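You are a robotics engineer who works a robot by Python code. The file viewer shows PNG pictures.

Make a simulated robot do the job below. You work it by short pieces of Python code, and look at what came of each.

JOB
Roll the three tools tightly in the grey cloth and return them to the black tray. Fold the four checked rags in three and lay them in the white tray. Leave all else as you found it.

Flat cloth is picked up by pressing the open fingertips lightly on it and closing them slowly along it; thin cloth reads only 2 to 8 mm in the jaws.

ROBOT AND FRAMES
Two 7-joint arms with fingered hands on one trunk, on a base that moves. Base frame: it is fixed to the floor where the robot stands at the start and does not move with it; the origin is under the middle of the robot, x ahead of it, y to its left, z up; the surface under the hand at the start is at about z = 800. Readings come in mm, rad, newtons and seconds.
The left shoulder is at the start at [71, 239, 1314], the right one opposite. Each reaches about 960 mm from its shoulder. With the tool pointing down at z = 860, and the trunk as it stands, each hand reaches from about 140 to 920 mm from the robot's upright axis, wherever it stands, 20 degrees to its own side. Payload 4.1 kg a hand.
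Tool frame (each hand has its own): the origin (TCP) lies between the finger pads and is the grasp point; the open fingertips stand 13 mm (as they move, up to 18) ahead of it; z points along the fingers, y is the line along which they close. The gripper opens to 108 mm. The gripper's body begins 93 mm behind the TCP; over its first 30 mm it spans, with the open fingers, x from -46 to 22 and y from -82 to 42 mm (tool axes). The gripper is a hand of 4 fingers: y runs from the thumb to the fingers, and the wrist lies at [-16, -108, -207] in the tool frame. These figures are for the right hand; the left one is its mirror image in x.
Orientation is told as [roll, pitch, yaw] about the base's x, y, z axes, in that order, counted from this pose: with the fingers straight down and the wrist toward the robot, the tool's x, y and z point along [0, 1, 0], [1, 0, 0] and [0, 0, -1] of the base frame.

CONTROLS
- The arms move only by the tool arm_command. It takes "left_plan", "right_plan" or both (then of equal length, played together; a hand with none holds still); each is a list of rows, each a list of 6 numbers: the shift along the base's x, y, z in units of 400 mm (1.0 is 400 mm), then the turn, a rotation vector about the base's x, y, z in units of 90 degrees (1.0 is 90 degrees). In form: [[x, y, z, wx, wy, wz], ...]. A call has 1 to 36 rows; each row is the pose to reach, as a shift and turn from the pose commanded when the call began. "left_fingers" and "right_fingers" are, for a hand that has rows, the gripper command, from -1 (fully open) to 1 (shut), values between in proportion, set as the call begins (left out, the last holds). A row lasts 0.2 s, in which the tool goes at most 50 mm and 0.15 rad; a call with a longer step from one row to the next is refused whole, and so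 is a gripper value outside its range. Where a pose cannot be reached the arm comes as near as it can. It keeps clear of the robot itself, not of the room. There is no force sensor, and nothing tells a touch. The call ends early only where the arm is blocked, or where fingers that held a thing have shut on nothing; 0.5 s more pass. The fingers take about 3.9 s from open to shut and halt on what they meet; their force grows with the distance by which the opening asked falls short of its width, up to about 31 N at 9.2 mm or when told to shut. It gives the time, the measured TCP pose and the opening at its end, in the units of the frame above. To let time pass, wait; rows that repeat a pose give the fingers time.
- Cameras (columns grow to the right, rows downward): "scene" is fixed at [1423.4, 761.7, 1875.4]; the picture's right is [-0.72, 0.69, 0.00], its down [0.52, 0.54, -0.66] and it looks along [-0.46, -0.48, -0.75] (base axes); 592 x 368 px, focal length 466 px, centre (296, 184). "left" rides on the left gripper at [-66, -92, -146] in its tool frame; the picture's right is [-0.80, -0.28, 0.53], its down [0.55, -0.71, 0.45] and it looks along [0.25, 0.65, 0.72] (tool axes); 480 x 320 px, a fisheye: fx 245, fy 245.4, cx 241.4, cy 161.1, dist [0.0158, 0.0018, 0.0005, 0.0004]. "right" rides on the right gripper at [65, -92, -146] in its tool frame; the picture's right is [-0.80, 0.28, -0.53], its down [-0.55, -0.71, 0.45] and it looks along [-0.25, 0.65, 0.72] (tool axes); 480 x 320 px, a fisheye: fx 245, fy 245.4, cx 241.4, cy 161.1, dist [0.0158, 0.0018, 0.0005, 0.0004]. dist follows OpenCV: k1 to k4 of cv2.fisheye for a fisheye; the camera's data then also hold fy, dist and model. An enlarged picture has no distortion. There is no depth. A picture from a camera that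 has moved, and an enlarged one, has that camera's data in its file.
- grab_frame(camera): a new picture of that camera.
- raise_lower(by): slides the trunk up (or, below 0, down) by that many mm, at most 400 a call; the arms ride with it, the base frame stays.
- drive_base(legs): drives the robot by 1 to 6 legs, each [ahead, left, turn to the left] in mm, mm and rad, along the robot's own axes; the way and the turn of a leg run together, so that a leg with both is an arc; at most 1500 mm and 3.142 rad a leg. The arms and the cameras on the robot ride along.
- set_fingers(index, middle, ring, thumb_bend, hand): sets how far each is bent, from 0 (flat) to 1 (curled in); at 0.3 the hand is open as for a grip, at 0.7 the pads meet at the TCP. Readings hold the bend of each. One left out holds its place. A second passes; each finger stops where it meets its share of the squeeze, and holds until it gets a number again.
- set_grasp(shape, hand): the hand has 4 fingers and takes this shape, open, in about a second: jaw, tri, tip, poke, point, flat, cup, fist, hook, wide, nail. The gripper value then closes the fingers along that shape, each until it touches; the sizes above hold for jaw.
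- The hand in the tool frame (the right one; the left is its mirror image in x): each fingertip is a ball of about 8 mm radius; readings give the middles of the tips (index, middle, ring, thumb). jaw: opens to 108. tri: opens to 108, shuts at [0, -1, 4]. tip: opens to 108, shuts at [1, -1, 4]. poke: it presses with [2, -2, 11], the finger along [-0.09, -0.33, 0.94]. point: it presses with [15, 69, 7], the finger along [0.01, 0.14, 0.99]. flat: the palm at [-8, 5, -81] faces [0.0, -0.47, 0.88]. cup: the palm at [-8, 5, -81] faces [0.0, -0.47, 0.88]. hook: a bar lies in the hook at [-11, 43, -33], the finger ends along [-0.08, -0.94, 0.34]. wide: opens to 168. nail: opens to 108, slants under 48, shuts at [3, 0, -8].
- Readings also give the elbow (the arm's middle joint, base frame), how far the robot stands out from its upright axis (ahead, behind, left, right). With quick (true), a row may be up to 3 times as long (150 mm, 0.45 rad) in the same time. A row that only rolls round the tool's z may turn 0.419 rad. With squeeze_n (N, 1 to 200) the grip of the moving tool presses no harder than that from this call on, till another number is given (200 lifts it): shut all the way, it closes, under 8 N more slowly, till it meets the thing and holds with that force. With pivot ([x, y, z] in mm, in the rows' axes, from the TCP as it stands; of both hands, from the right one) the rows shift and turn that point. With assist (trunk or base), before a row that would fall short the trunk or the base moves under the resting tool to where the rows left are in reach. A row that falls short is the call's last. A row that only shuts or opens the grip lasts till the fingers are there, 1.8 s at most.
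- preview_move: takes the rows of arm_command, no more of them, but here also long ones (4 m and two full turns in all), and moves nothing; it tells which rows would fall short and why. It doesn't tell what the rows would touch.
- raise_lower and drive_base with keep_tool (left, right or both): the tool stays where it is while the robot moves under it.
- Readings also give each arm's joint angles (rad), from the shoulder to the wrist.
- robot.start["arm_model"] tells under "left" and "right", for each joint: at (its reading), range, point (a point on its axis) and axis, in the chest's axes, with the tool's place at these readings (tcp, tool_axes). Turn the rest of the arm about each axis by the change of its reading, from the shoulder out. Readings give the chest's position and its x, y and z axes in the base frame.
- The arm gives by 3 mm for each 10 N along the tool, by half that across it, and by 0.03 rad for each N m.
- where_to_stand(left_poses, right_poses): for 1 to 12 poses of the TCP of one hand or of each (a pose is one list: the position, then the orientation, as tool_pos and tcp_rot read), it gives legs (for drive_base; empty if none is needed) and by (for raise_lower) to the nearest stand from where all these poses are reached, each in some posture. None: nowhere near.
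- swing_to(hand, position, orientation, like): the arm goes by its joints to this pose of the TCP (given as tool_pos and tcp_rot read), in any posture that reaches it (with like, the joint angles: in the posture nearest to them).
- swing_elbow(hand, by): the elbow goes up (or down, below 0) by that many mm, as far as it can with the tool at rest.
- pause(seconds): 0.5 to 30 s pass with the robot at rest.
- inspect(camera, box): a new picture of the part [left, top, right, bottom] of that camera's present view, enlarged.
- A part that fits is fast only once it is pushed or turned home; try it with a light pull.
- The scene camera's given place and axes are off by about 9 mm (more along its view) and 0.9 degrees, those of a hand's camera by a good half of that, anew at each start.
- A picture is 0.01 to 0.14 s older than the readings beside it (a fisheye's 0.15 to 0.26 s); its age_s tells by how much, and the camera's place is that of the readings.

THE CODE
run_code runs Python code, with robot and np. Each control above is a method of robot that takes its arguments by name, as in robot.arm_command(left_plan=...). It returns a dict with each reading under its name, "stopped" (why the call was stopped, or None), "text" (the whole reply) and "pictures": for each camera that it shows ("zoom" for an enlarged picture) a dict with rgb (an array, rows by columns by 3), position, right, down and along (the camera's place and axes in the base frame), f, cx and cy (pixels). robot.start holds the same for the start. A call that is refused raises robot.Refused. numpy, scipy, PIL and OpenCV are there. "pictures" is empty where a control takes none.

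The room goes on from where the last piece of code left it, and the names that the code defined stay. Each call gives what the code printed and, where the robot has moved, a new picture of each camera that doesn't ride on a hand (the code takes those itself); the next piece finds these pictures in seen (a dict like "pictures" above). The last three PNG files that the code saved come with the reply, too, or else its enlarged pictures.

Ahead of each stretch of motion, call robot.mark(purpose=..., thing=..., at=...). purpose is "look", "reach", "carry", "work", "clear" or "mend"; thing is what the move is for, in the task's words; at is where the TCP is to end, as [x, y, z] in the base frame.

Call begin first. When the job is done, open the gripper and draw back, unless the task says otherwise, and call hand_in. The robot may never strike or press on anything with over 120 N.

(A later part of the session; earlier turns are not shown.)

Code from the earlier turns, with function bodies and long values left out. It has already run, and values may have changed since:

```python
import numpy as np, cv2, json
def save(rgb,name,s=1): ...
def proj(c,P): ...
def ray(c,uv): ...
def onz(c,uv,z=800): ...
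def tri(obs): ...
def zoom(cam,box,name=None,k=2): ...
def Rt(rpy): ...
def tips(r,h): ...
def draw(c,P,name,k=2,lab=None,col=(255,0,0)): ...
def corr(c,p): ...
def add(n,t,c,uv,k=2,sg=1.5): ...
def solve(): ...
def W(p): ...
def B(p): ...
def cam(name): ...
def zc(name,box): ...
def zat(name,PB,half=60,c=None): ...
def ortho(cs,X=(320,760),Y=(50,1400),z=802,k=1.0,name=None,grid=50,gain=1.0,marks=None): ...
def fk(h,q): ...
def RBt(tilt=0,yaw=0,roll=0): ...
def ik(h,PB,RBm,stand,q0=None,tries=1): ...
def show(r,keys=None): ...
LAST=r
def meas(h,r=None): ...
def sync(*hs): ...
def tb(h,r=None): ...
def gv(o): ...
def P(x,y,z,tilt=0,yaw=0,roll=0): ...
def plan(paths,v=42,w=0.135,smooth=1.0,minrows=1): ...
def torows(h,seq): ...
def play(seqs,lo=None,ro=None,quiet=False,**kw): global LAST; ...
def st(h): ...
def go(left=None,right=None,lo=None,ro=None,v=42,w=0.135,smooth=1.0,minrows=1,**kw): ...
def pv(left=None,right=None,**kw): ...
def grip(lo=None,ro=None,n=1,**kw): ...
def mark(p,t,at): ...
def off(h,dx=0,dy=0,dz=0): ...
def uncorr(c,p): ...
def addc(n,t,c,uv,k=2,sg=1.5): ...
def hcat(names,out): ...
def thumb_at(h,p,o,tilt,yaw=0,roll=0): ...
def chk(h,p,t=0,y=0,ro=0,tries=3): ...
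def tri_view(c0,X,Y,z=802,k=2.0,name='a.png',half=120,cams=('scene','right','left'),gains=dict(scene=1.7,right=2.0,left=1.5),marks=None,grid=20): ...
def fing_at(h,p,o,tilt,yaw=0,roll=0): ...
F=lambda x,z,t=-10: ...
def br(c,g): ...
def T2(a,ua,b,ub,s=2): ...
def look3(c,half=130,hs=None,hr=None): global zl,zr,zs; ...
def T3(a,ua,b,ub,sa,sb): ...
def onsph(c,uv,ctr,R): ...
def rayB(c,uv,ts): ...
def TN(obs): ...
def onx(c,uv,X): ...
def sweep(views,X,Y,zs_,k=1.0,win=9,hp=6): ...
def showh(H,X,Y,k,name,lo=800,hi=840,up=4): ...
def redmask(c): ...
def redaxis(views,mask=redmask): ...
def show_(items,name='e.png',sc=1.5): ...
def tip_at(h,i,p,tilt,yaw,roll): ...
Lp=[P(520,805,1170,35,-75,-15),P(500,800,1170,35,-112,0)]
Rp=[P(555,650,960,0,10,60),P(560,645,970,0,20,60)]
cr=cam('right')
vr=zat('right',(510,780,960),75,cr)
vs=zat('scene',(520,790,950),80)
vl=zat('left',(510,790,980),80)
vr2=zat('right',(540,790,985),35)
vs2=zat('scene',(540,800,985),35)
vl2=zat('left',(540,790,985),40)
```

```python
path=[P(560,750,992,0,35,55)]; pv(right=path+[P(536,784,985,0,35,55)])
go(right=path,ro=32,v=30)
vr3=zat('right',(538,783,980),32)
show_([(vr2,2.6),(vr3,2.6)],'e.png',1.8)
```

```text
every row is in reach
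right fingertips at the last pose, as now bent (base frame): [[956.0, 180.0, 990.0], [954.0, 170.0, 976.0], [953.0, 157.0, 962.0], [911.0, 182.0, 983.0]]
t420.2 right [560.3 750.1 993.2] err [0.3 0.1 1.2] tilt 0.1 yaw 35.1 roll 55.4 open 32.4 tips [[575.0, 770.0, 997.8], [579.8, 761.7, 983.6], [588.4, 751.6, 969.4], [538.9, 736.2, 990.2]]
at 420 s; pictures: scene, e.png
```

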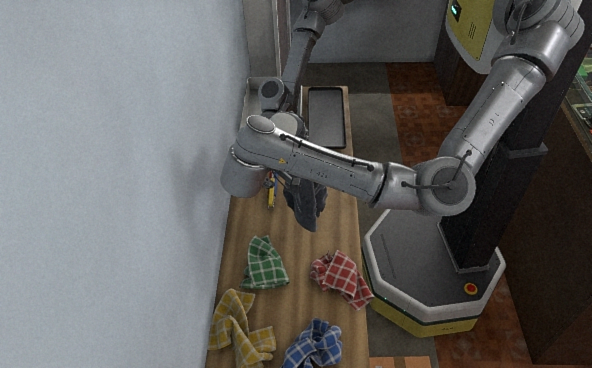

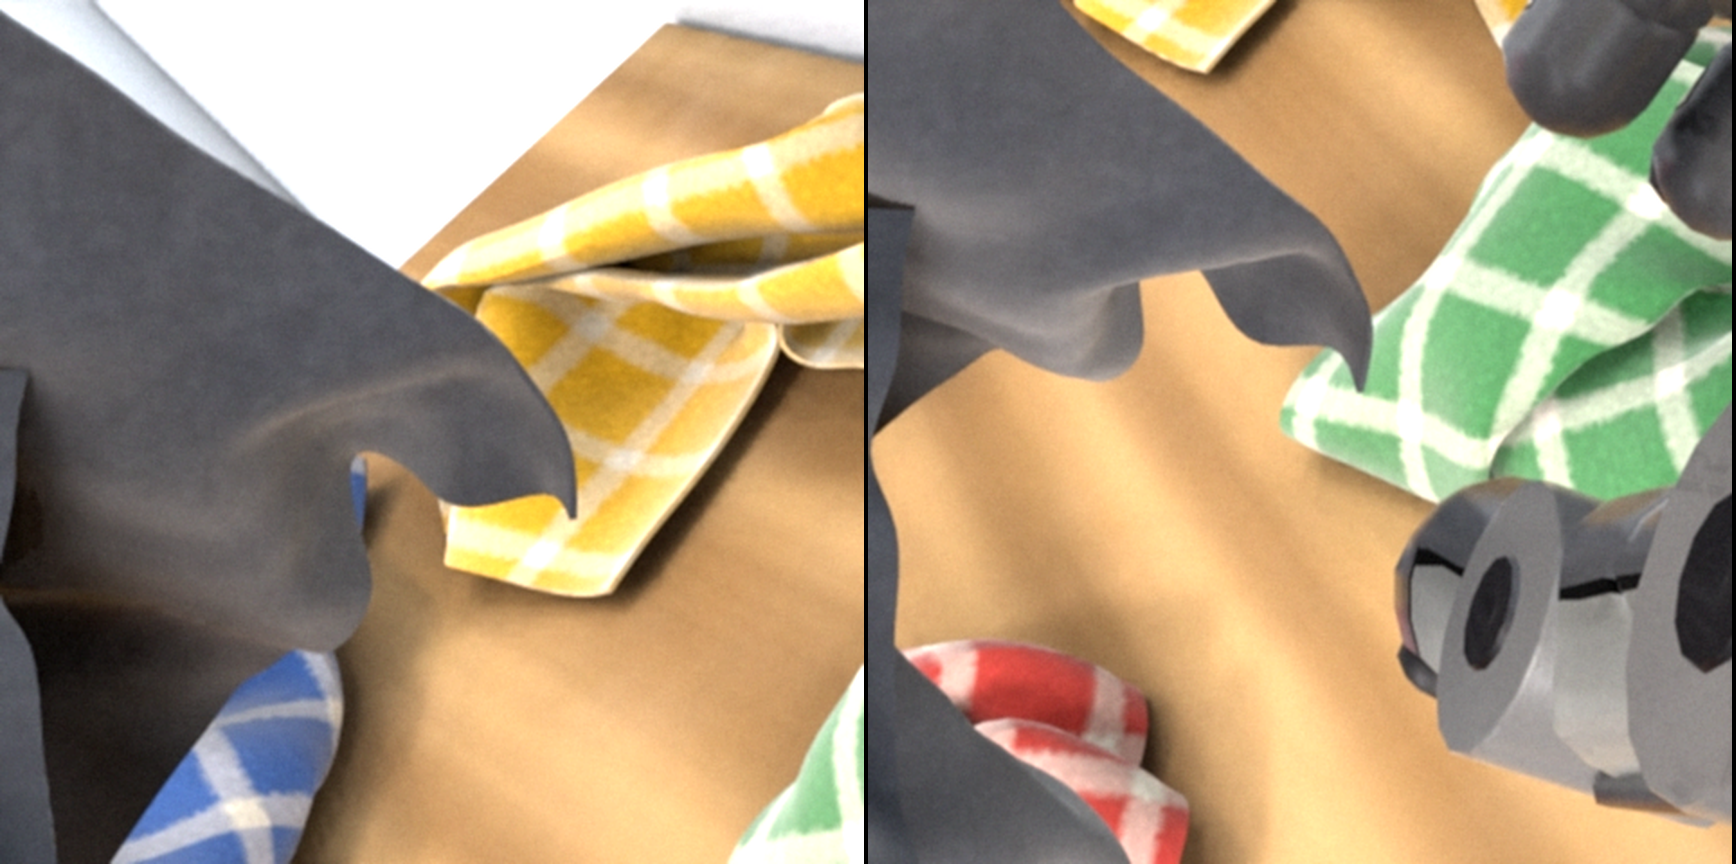

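```python
for n,a,b in (('tip',(574,518),(1362-868,390)),('bend',(485,335),(1315-868,222)),('low',(455,503),(1262-868,343)),('lobe',(335,650),(1105-868,380)),('D',(27,370),(913-868,208)),('notch',(372,452),(1175-868,262))):
    print(n,T3(vr2,a,vr3,b,1.8,1.8))
```

```text
tip (array([540.9, 790.1, 962.6]), 0.9)
bend (array([547.6, 793.8, 981.9]), 0.6)
low (array([535.5, 799.7, 968.3]), 1.3)
lobe (array([518.8, 830.7, 951. ]), 1.3)
D (array([ 518.6,  806.6, 1004.7]), 0.6)
notch (array([534.3, 814.3, 972.2]), 0.6)
at 420 s; pictures: none, as the robot has not moved
```

```python
path=[P(555,782,984,0,37,55),P(542,800,979,0,37,55)]; pv(right=path,v=15)
go(right=path,ro=28,v=15)
vr3=zat('right',(541,800,978),32)
grip(ro=0,n=1,squeeze_n=10); grip(ro=0,n=1)
vr4=zat('right',(541,800,978),32)
show_([(vr3,2.6),(vr4,2.6)],'e.png',1.6)
```

```text
every row is in reach
right fingertips at the last pose, as now bent (base frame): [[974.0, 187.0, 984.0], [972.0, 178.0, 970.0], [971.0, 164.0, 956.0], [924.0, 188.0, 976.0]]
t421.7 right [541.9 800.7 979.5] err [-0.1  0.7  0.5] tilt 0.2 yaw 37.0 roll 55.1 open 28.5 tips [[552.6, 820.0, 984.8], [560.0, 811.8, 969.1], [569.2, 801.9, 956.5], [523.2, 789.0, 977.1]]
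t424.2 right [542.2 800.4 979.3] err [0.2 0.4 0.3] tilt 0.2 yaw 37.0 roll 55.1 open 0.0 tips [[538.3, 809.4, 985.8], [544.4, 800.3, 968.2], [551.8, 787.6, 956.1], [534.1, 798.8, 978.1]]
t425.0 right [542.2 800.4 979.3] err [0.2 0.4 0.3] tilt 0.2 yaw 37.0 roll 55.1 open 0.0 tips [[538.3, 809.4, 985.8], [544.4, 800.3, 968.2], [551.8, 787.6, 956.1], [534.1, 798.8, 978.1]]
at 425 s; pictures: scene, e.png
```

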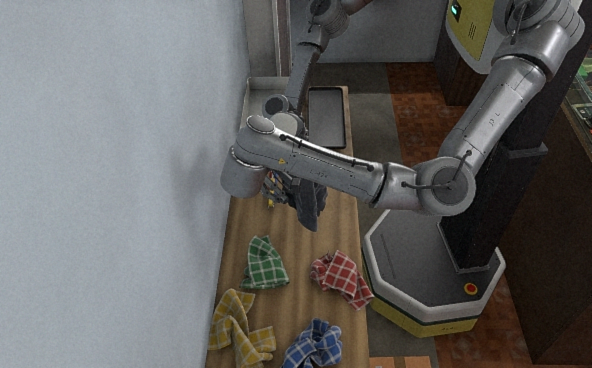

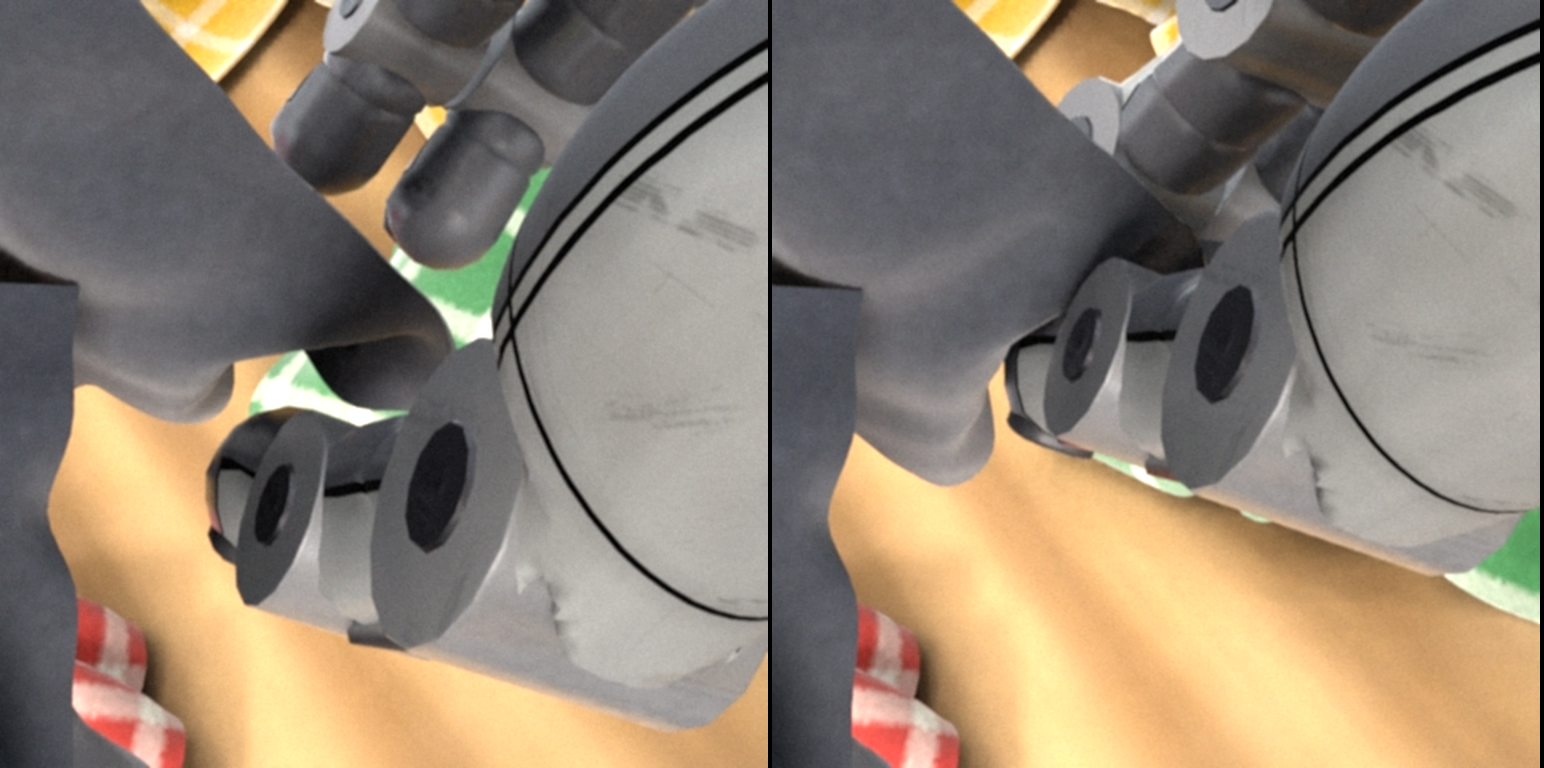

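```python
Lp=[P(510,790,1172,35,-112,0),P(525,770,1172,35,-112,0),P(535,750,1160,35,-110,0),P(540,738,1115,35,-108,0)]
Rp=[P(560,720,1008,0,25,55),P(552,635,1050,0,12,55),P(545,572,1100,0,4,55),P(540,548,1115,0,0,55)]
for a,b in zip(Lp,Rp): print(np.linalg.norm(a[0]-b[0]).round(1),end=' ')
pv(left=Lp,right=Rp,v=26,smooth=2)
mark('work','grey cloth',(540,548,1115))
go(left=Lp,right=Rp,v=26,smooth=2)
vr=zat('right',(540,650,980),120); vl=zat('left',(540,650,980),120); vs=zat('scene',(540,680,930),90)
show_([(vr,2.3),(vl,1.9)],'e.png',1.8); show_([(vs,1.9)],'f.png',1.5)
```

```text
185.2 184.0 188.1 190.0 every row is in reach
left fingertips at the last pose, as now bent (base frame): [[894.0, 145.0, 1113.0], [905.0, 129.0, 1111.0], [917.0, 115.0, 1115.0], [907.0, 143.0, 1106.0]]
right fingertips at the last pose, as now bent (base frame): [[778.0, 11.0, 1123.0], [770.0, 3.0, 1105.0], [758.0, -5.0, 1093.0], [766.0, 14.0, 1114.0]]
t431.9 left [ 540.2  736.7 1114.6] err [ 0.2 -1.3 -0.4] tilt 35.2 yaw -107.8 roll -0.1 open 0.0 tips [[529.8, 733.6, 1112.2], [548.9, 730.4, 1110.8], [567.0, 728.6, 1114.3], [541.1, 740.4, 1105.3]]
t431.9 right [ 539.9  548.2 1115.8] err [-0.1  0.2  0.8] tilt 0.1 yaw -0.2 roll 55.3 open 0.0 tips [[542.2, 557.7, 1122.3], [541.5, 546.9, 1104.7], [539.8, 532.2, 1092.6], [532.4, 551.8, 1114.6]]
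at 432 s; pictures: scene, e.png, f.png
```

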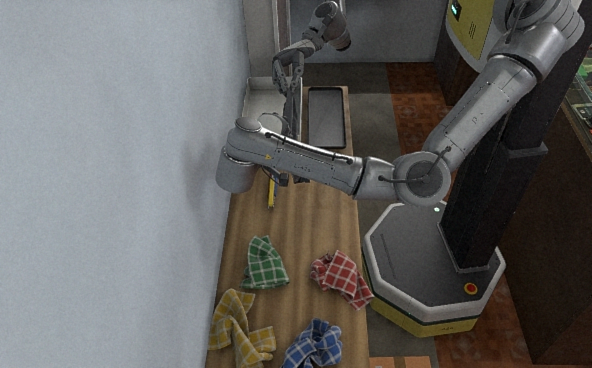

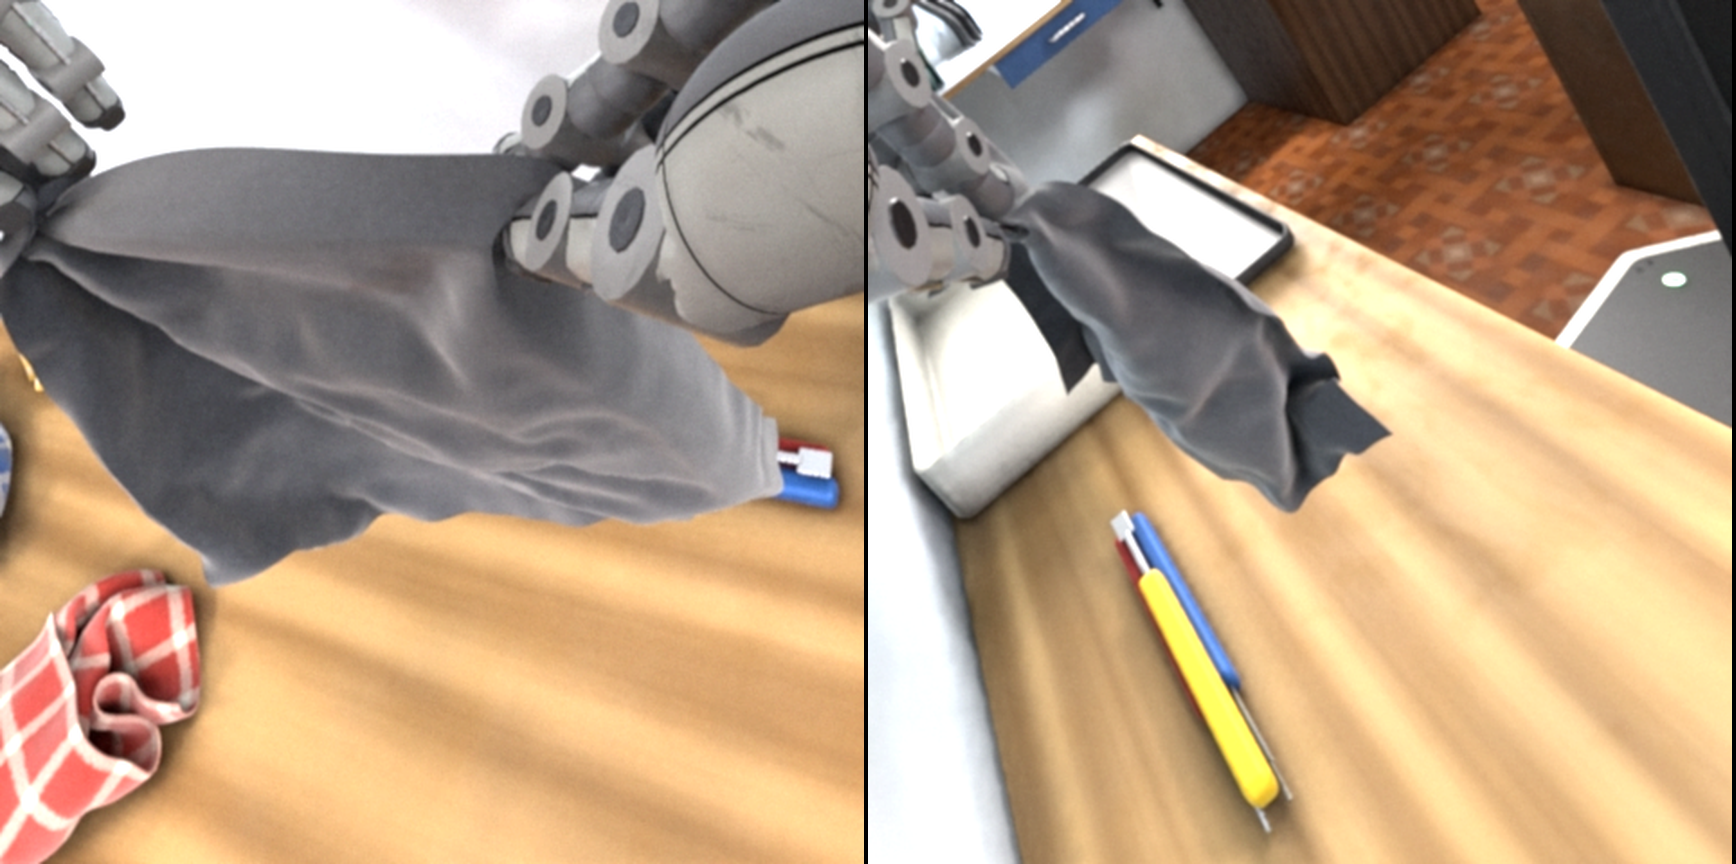

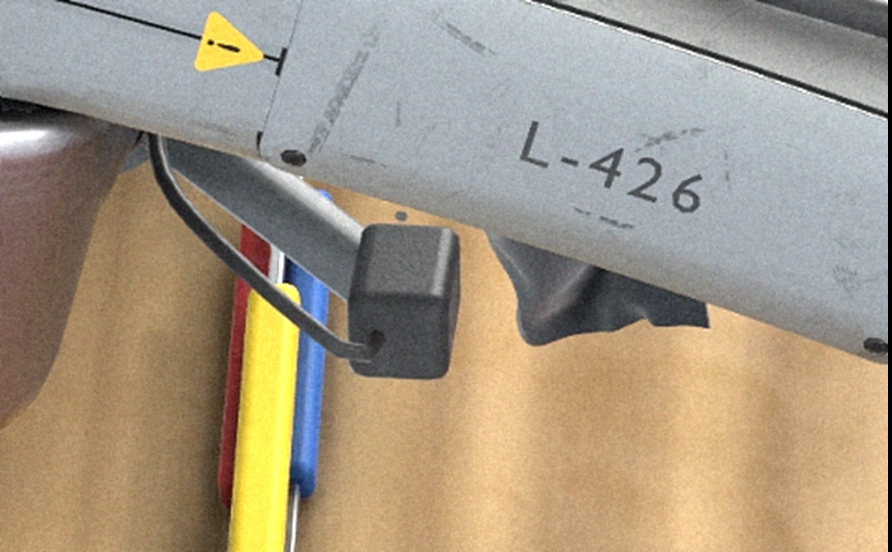

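```python
print('fold',T3(vl,(1292-868,510),vs,(533,343),1.8,1.5),'D',T3(vl,(1390-868,433),vs,(708,327),1.8,1.5),T3(vl,(1390-868,433),vr,(213,585),1.8,1.8))
print('C',T3(vl,(1068-868,391),vr,(778,420),1.8,1.8),T3(vl,(1110-868,380),vr,(780,490),1.8,1.8))
for p,t,y,ro in (((540,745,1115),35,-125,0),((540,745,1115),35,-135,15),((540,745,1115),20,-150,30),((635,745,1020),35,-110,0),((635,745,1020),10,-120,0),((635,745,1020),0,-120,20),((635,745,1020),0,-150,40)):
    chk('left',p,t,y,ro)
```

```text
fold (array([517.5, 733.6, 963.8]), 1.7) D (array([477.8, 740. , 973.2]), 1.2) (array([473.2, 731.6, 960.5]), 2.3)
C (array([574.1, 550.9, 915.3]), 4.1) (array([552.2, 550.2, 902.3]), 5.6)
   left (540, 745, 1115) 35 -125 0 [ 1.22  0.69 -1.19  0.84  2.63 -1.89 -1.85] err 0.9 margin 0.11 elbow [ 350.  917. 1336.] wrist [ 671.  905. 1223.]
   left (540, 745, 1115) 35 -135 15 [ 1.17  0.74 -1.12  0.92  2.63 -1.86 -2.02] err 0.6 margin 0.15 elbow [ 335.  936. 1328.] wrist [ 658.  917. 1220.]
   left (540, 745, 1115) 20 -150 30 [ 1.09  0.81 -0.96  1.18  2.41 -1.77 -2.22] err 0.1 margin 0.23 elbow [ 309.  966. 1319.] wrist [ 639.  905. 1254.]
   left (635, 745, 1020) 35 -110 0 [ 1.1   0.36 -0.24  0.36  1.67 -1.94 -1.89] err 39.6 margin 0.07 elbow [ 371.  830. 1272.] wrist [ 678.  925. 1149.]
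   left (635, 745, 1020) 10 -120 0 [ 1.24  0.33 -0.79  0.38  1.77 -1.82 -2.  ] err 4.7 margin 0.19 elbow [ 392.  798. 1307.] wrist [ 715.  859. 1207.]
   left (635, 745, 1020) 0 -120 20 [ 0.89  0.61 -0.64  1.25  1.66 -1.5  -1.8 ] err 0.0 margin 0.51 elbow [ 302.  922. 1228.] wrist [ 641.  867. 1220.]
   left (635, 745, 1020) 0 -150 40 [ 0.96  0.53 -0.57  0.91  1.79 -1.76 -2.59] err 0.1 margin 0.25 elbow [ 329.  892. 1240.] wrist [ 668.  904. 1189.]
at 432 s; pictures: none, as the robot has not moved
```

```python
Lp=[P(530,750,1070,30,-100,0),P(522,735,1010,25,-90,-5)]; Rp=[P(530,580,1150,0,0,55),P(520,635,1165,0,0,58)]
for a,b in zip(Lp,Rp): print(np.linalg.norm(a[0]-b[0]).round(1),end=' ')
Lq=[P(520,775,1000,15,-60,-25),P(515,805,960,0,-5,-60)]
pv(left=Lp,right=Rp)
mark('mend','grey cloth',(515,805,960))
go(left=Lp,right=Rp,v=26,smooth=1.5)
grip(lo=30,n=1)
pv(left=Lq)
go(left=Lq,v=30)
```

```text
187.9 184.5 every row is in reach
left fingertips at the last pose, as now bent (base frame): [[879.0, 153.0, 1008.0], [893.0, 141.0, 1005.0], [908.0, 130.0, 1008.0], [892.0, 156.0, 1002.0]]
right fingertips at the last pose, as now bent (base frame): [[825.0, 87.0, 1173.0], [818.0, 79.0, 1155.0], [806.0, 71.0, 1142.0], [814.0, 90.0, 1165.0]]
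t437.5 left [ 522.3  733.9 1011.9] err [ 0.3 -1.1  1.9] tilt 25.5 yaw -89.7 roll -4.9 open 0.0 tips [[512.7, 726.2, 1010.7], [533.3, 729.8, 1006.8], [550.2, 733.6, 1009.6], [521.6, 739.3, 1005.1]]
t437.5 right [ 519.9  636.7 1164.2] err [-0.1  1.7 -0.8] tilt -0.0 yaw -0.1 roll 58.0 open 0.0 tips [[522.2, 645.9, 1171.2], [521.5, 635.8, 1153.0], [519.7, 621.8, 1140.2], [512.4, 640.3, 1163.2]]
t438.8 left [ 522.1  734.3 1009.6] err [ 0.1 -0.7 -0.4] tilt 25.3 yaw -89.8 roll -4.9 open 31.8 tips [[512.6, 712.2, 1016.8], [532.3, 712.3, 1014.7], [550.0, 713.3, 1017.4], [522.8, 754.7, 995.9]]
every row is in reach
left fingertips at the last pose, as now bent (base frame): [[942.0, 182.0, 966.0], [949.0, 189.0, 949.0], [959.0, 197.0, 936.0], [916.0, 222.0, 958.0]]
t442.3 left [514.6 804.7 960.6] err [-0.4 -0.3  0.6] tilt -0.1 yaw -4.8 roll -59.9 open 31.5 tips [[537.0, 795.0, 966.7], [536.8, 804.7, 949.5], [538.1, 817.1, 936.6], [490.2, 804.2, 957.9]]
at 442 s; pictures: scene
```

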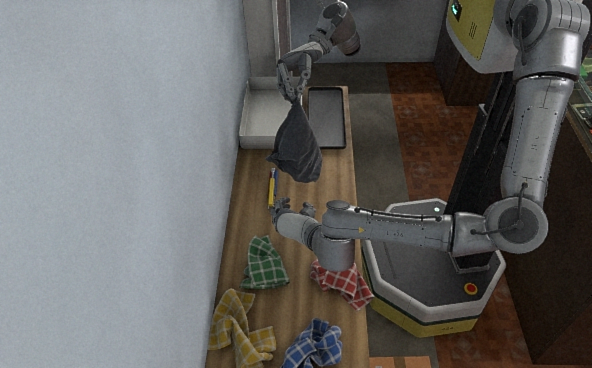

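```python
cl=cam('left'); vl=zat('left',(520,650,960),80,cl); vs=zat('scene',(520,660,950),80); vr=zat('right',(520,650,970),80)
show_([(vl,2.0),(vr,2.3)],'e.png',1.8); show_([(vs,1.9)],'f.png',2)
```

```text
at 444 s; pictures: e.png, f.png
```

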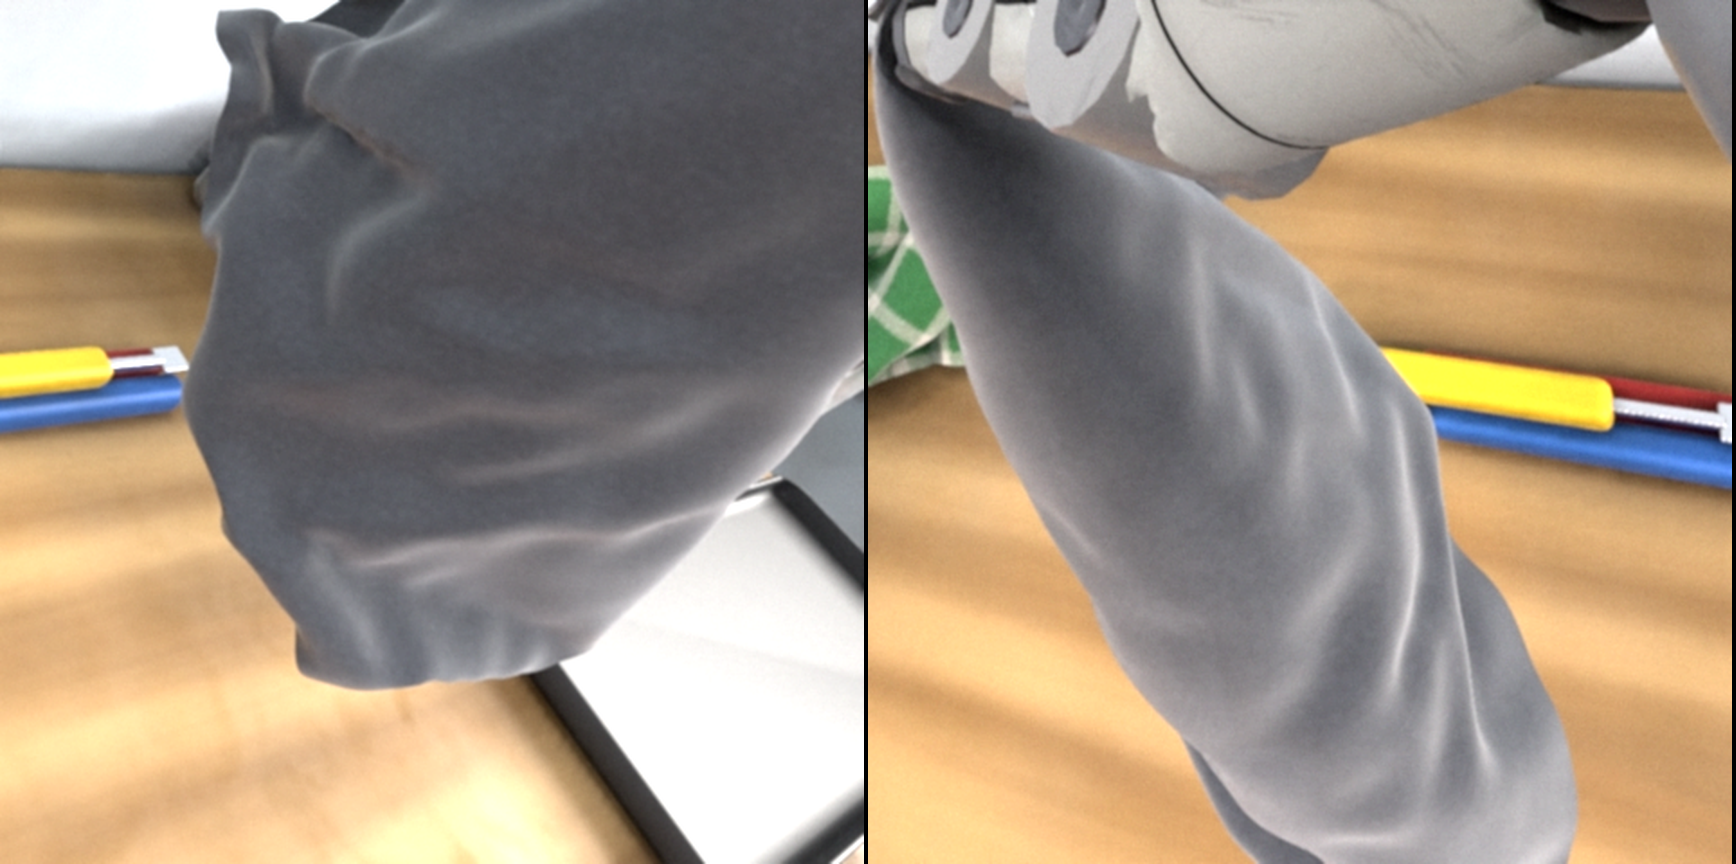

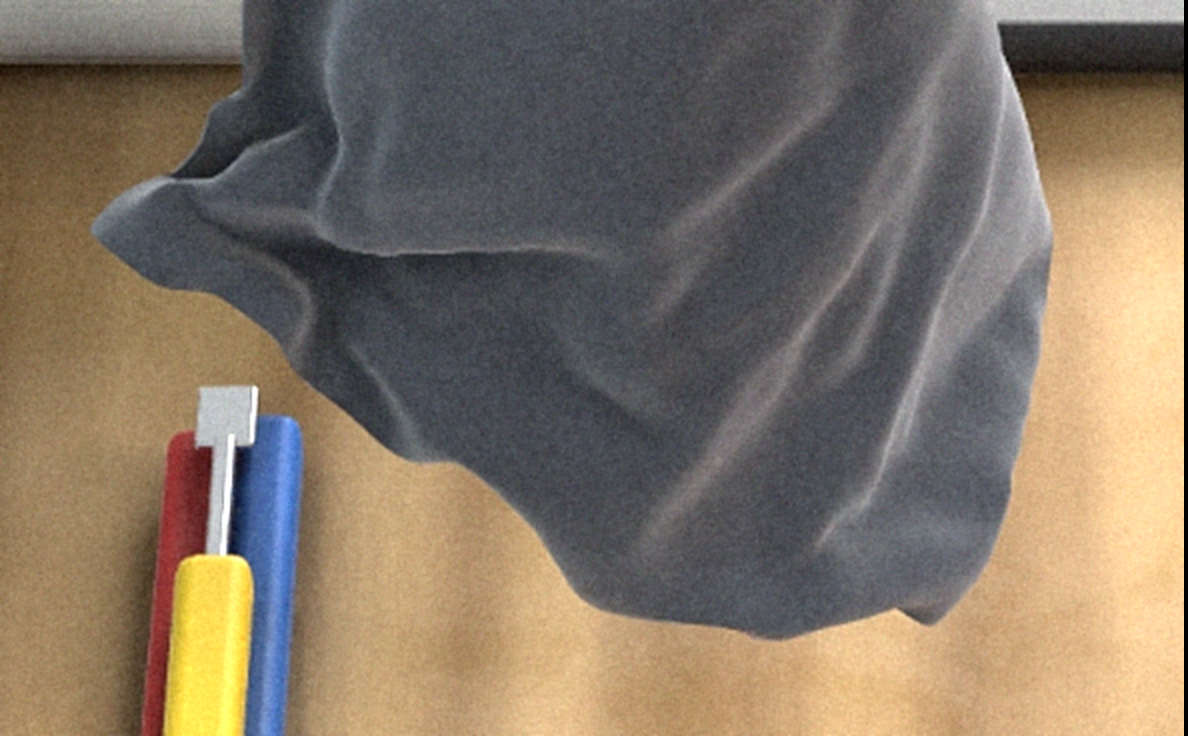

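```python
vl2=zat('left',(585,680,985),40); vs2=zat('scene',(585,680,985),35)
show_([(vl2,2.2)],'e.png',1.8); show_([(vs2,2.0)],'f.png',2)
print(T3(vl,(218,12),vs,(92,230),1.8,2),T3(vl,(297,660),vs,(932,625),1.8,2),T3(vl,(188,400),vs,(590,600),1.8,2))
for p,t,y,ro in (((585,690,985),0,-45,-55),((585,690,985),0,-60,-50),((560,690,985),0,-30,-55)): chk('left',p,t,y,ro)
for p,t,y,ro in (((520,635,1165),0,40,58),((520,635,1165),0,60,50)): chk('right',p,t,y,ro)
```

```text
(array([603. , 664.9, 982.1]), 1.5) (array([466.9, 674.5, 898.5]), 1.1) (array([522.5, 691.5, 924. ]), 0.3)
   left (585, 690, 985) 0 -45 -55 [ 0.86  0.48 -0.61  0.84  1.95 -1.45 -0.44] err 0.1 margin 0.56 elbow [ 310.  881. 1200.] wrist [ 635.  893. 1090.]
   left (585, 690, 985) 0 -60 -50 [ 1.07  0.29 -0.47  0.39  1.69 -1.71 -0.79] err 1.8 margin 0.29 elbow [ 368.  803. 1247.] wrist [ 675.  868. 1107.]
   left (560, 690, 985) 0 -30 -55 [ 0.64  0.67 -0.64  1.34  1.93 -1.08 -0.14] err 0.0 margin 0.93 elbow [ 226.  951. 1170.] wrist [ 556.  899. 1090.]
   right (520, 635, 1165) 0 40 58 [ 1.27  0.84 -1.66  1.79  0.03  0.12  2.48] err 0.0 margin 0.52 elbow [ 460.  115. 1360.] wrist [ 555.  424. 1261.]
   right (520, 635, 1165) 0 60 50 [ 1.43  0.74 -1.79  1.52 -0.12  0.54  2.5 ] err 0.1 margin 0.50 elbow [ 480.  168. 1400.] wrist [ 612.  457. 1286.]
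at 447 s; pictures: e.png, f.png
```

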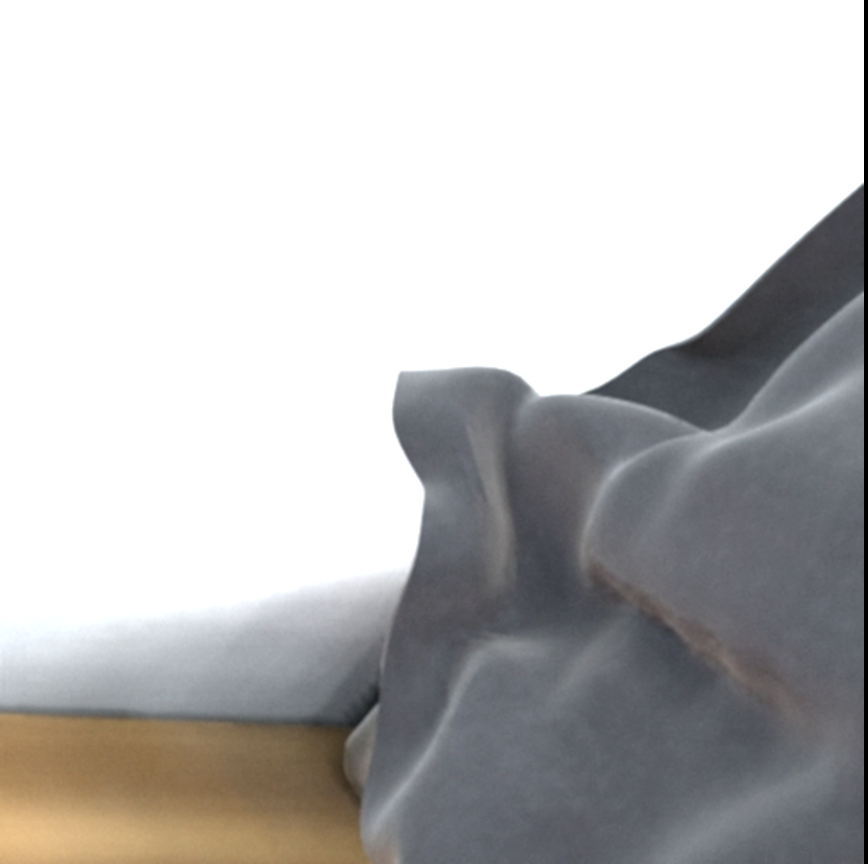

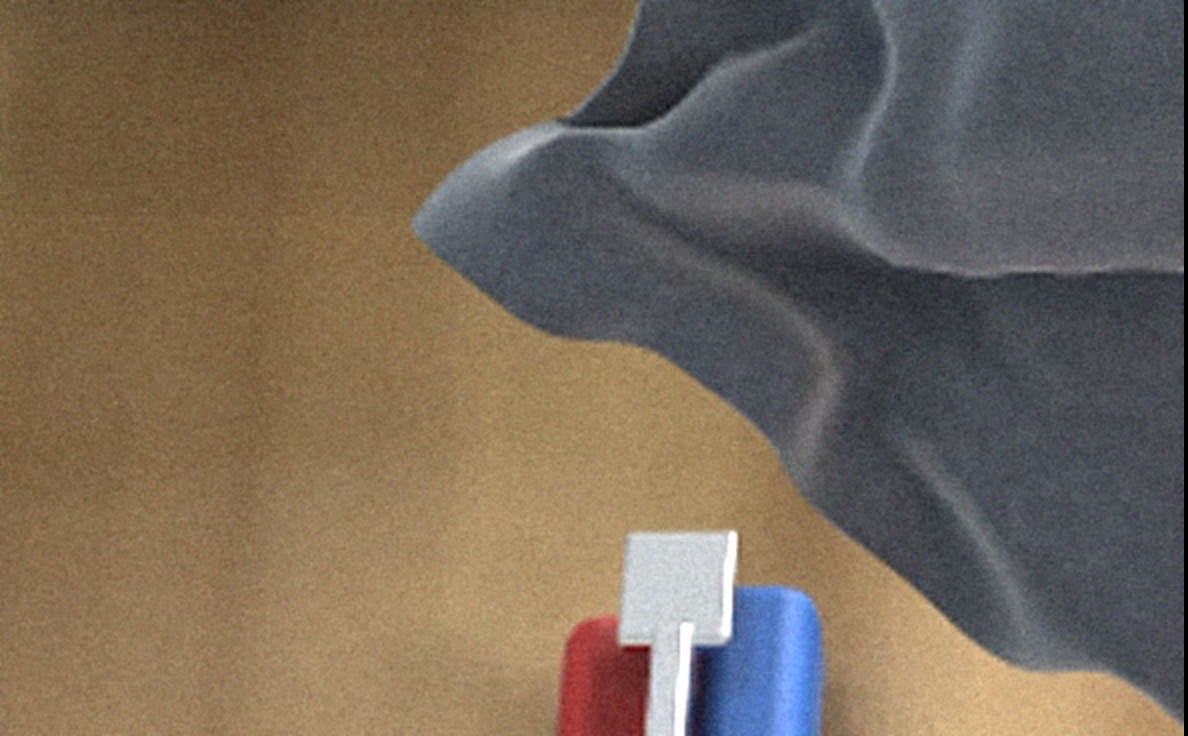

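```python
Lp=[P(585,775,992,0,-38,-55)]; Rp=[P(510,630,1165,0,50,55)]
pv(left=Lp,right=Rp,w=0.09)
go(left=Lp,right=Rp,w=0.09,smooth=2.5)
```

```text
every row is in reach
left fingertips at the last pose, as now bent (base frame): [[956.0, 110.0, 997.0], [967.0, 113.0, 981.0], [981.0, 114.0, 969.0], [957.0, 158.0, 989.0]]
right fingertips at the last pose, as now bent (base frame): [[807.0, 95.0, 1173.0], [808.0, 84.0, 1155.0], [808.0, 69.0, 1143.0], [798.0, 88.0, 1164.0]]
t454.3 left [585.7 775.3 992.1] err [0.7 0.3 0.1] tilt -0.2 yaw -37.9 roll -55.0 open 31.5 tips [[598.8, 754.6, 997.4], [604.8, 764.0, 981.2], [613.3, 774.5, 969.4], [565.1, 788.4, 989.2]]
t454.3 right [ 510.4  630.  1166.2] err [0.4 0.  1.2] tilt 0.3 yaw 49.9 roll 55.4 open 0.0 tips [[504.6, 637.9, 1172.8], [512.2, 630.3, 1154.7], [522.6, 619.8, 1142.9], [502.8, 626.6, 1165.0]]
at 454 s; pictures: scene
```

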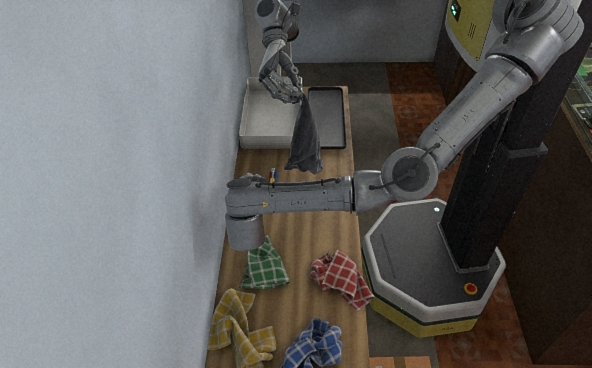

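```python
vl2=zat('left',(545,705,982),45); vs2=zat('scene',(545,705,982),45); vr2=zat('right',(545,705,982),50)
show_([(vl2,2.2),(vr2,2.3)],'e.png',1.8); show_([(vs2,2.0)],'f.png',2)
```

```text
at 456 s; pictures: e.png, f.png
```

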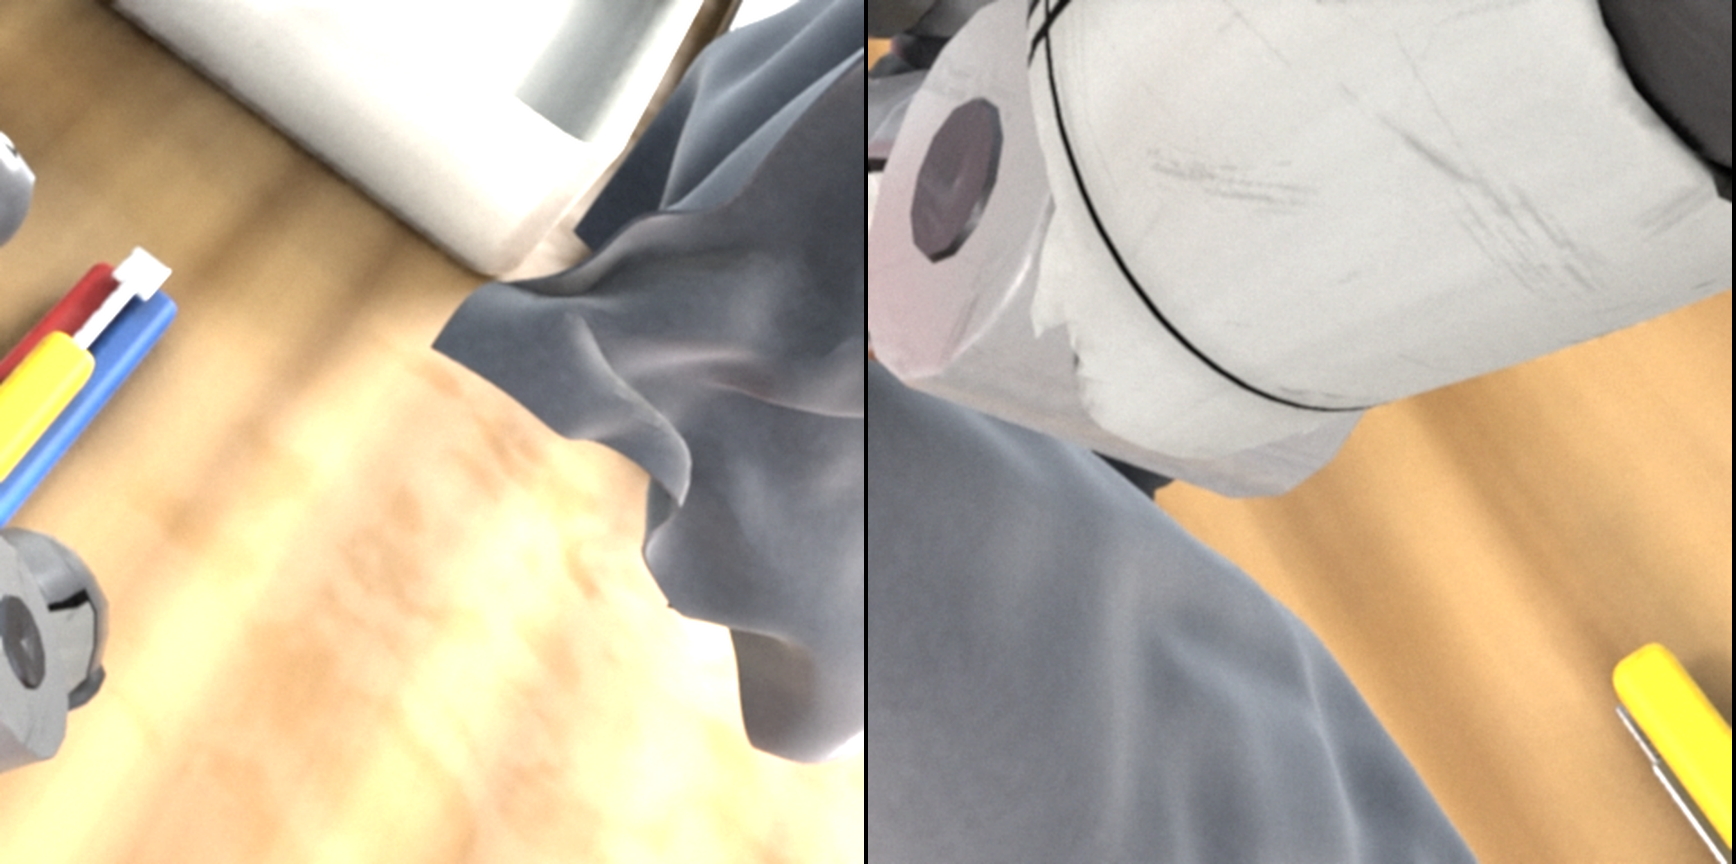

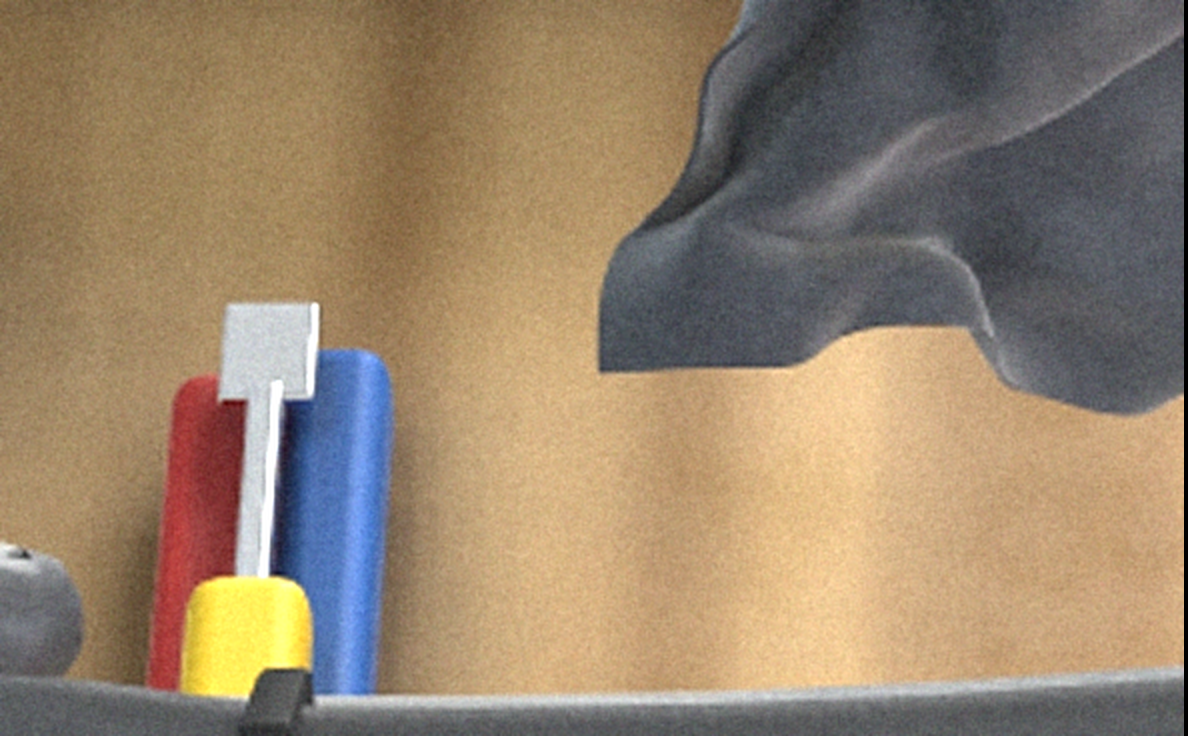

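```python
pts={}
for n,a,b in (('tip',(432,346),(600,372)),('up',(485,284),(628,238)),('low',(572,438),(800,365)),('ridge',(580,320),(745,228)),('low2',(683,505),(990,335))):
    pts[n],e=T3(vl2,a,vs2,b,1.8,2); print(n,pts[n],e)
n=np.cross(pts['up']-pts['tip'],pts['low']-pts['tip']); print(n/np.linalg.norm(n))
print(B(vl2['position']))
```

```text
tip [545.9 702.  976.9] 0.1
up [544.  684.2 977.2] 0.0
low [526.  705.7 981.8] 0.3
ridge [532.2 691.2 986.5] 0.4
low2 [508.1 695.8 975.9] 0.0
[-0.24  0.01 -0.97]
[ 564.54  893.41 1130.15]
at 456 s; pictures: none, as the robot has not moved
```

```python
path=[P(555,765,990,40,-65,-30),P(535,738,988,66,-90,0),P(535,696,983,66,-90,0)]
pv(left=path,v=[30,30,14])
chk('left',(535,696,983),66,-90,0)
```

```text
every row is in reach
left fingertips at the last pose, as now bent (base frame): [[855.0, 111.0, 1002.0], [869.0, 98.0, 1001.0], [884.0, 87.0, 1004.0], [876.0, 118.0, 960.0]]
   left (535, 696, 983) 66 -90 0 [ 0.68  0.43 -0.33  0.66  2.38 -1.77 -1.82] err 0.2 margin 0.24 elbow [ 263.  880. 1146.] wrist [551. 929. 968.]
at 459 s; pictures: scene
```

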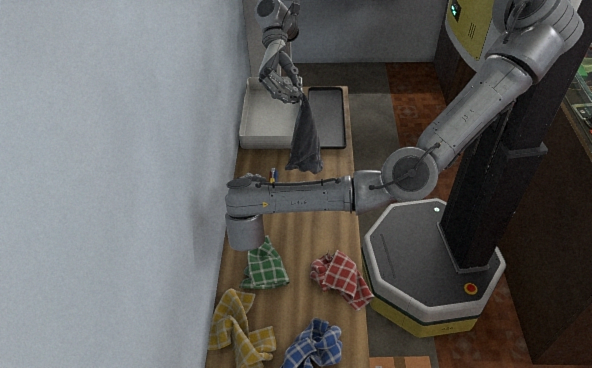

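```python
mark('mend','grey cloth',(535,696,983))
go(left=path[:2],v=30)
vl3=zat('left',(535,692,982),35); show_([(vl3,2.2)],'e.png',1.8)
```

```text
t462.7 left [535.2 738.7 988.4] err [0.2 0.7 0.4] tilt 66.0 yaw -88.9 roll -1.0 open 31.5 tips [[526.2, 725.9, 1008.1], [545.9, 726.2, 1006.9], [563.3, 730.1, 1008.8], [536.1, 745.3, 964.7]]
at 463 s; pictures: scene, e.png
```

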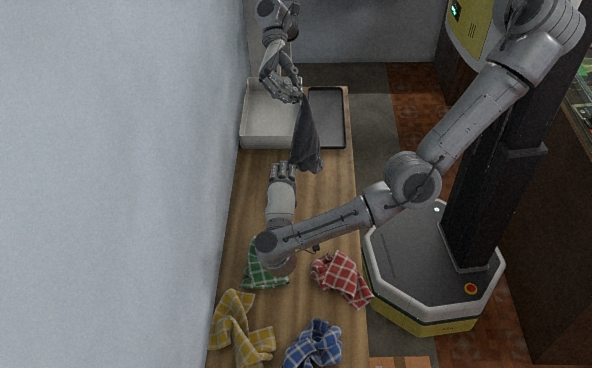

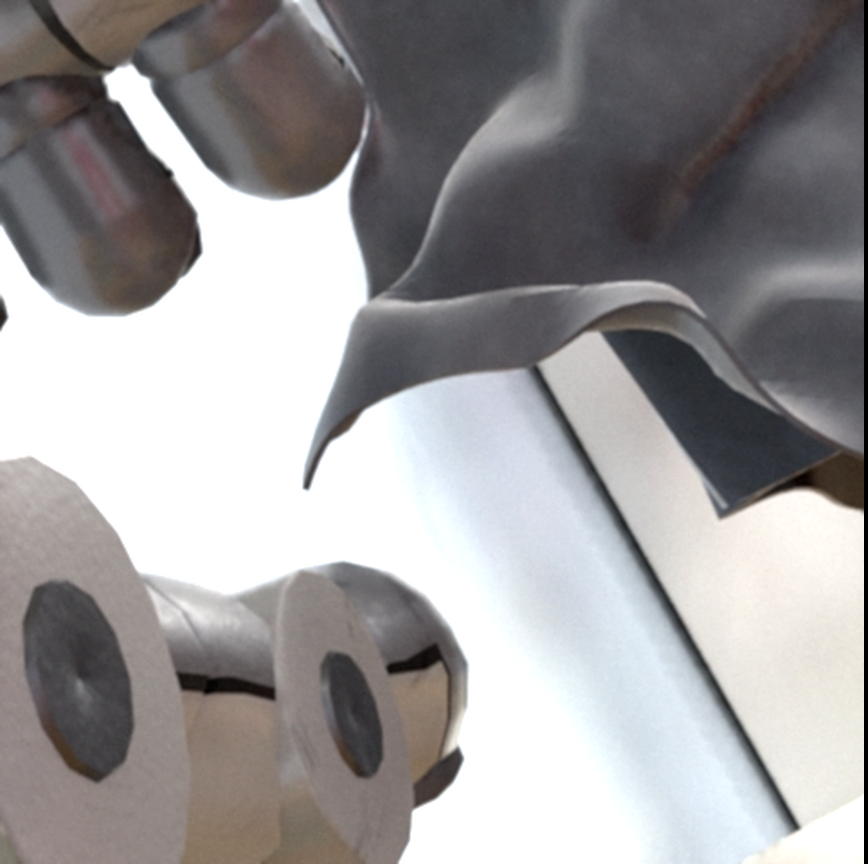

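```python
tp,e=TN([(vl2,(432,346),1.8),(vs2,(600,372),2),(vl3,(306,488),1.8)]); print(tp,e)
up,e=TN([(vl2,(485,284),1.8),(vs2,(628,238),2),(vl3,(365,303),1.8)]); print(up,e)
lw,e=TN([(vl2,(572,438),1.8),(vs2,(800,365),2),(vl3,(535,366),1.8)]); print(lw,e)
g=tp+11*(up-tp)/np.linalg.norm(up-tp)+10*(lw-tp)/np.linalg.norm(lw-tp); print(g)
assert np.linalg.norm(g-[535,692,981])<14
m=RBt(66,-90,0); tcp=g-3.5*m[:,2]+[0,0,1.5]
go(left=[(tcp,m)],v=14)
vl4=zat('left',g,35)
grip(lo=0,n=1,squeeze_n=10); 
vl5=zat('left',g,35); show_([(vl4,2.2),(vl5,2.2)],'e.png',1.6)
```

```text
[546.3 707.8 982.1] [0.5 1.2 0.8]
[541.9 699.3 992.3] [5.  1.1 5.4]
[525.3 704.3 980.8] [0.4 1.  1.3]
[532.99 699.47 989.51]
t466.9 left [533.8 702.7 992.4] err [ 0.8 -0.  -0. ] tilt 66.0 yaw -88.8 roll -1.0 open 31.5 tips [[524.8, 689.8, 1012.1], [544.5, 690.2, 1010.9], [561.9, 694.1, 1012.8], [534.7, 709.2, 968.7]]
t469.6 left [533.7 702.5 992.5] err [ 0.7 -0.2  0.1] tilt 66.0 yaw -88.9 roll -1.0 open 0.0 tips [[525.3, 700.1, 990.3], [542.6, 698.1, 991.6], [562.0, 702.4, 993.0], [533.1, 701.7, 984.2]]
at 470 s; pictures: scene, e.png
```

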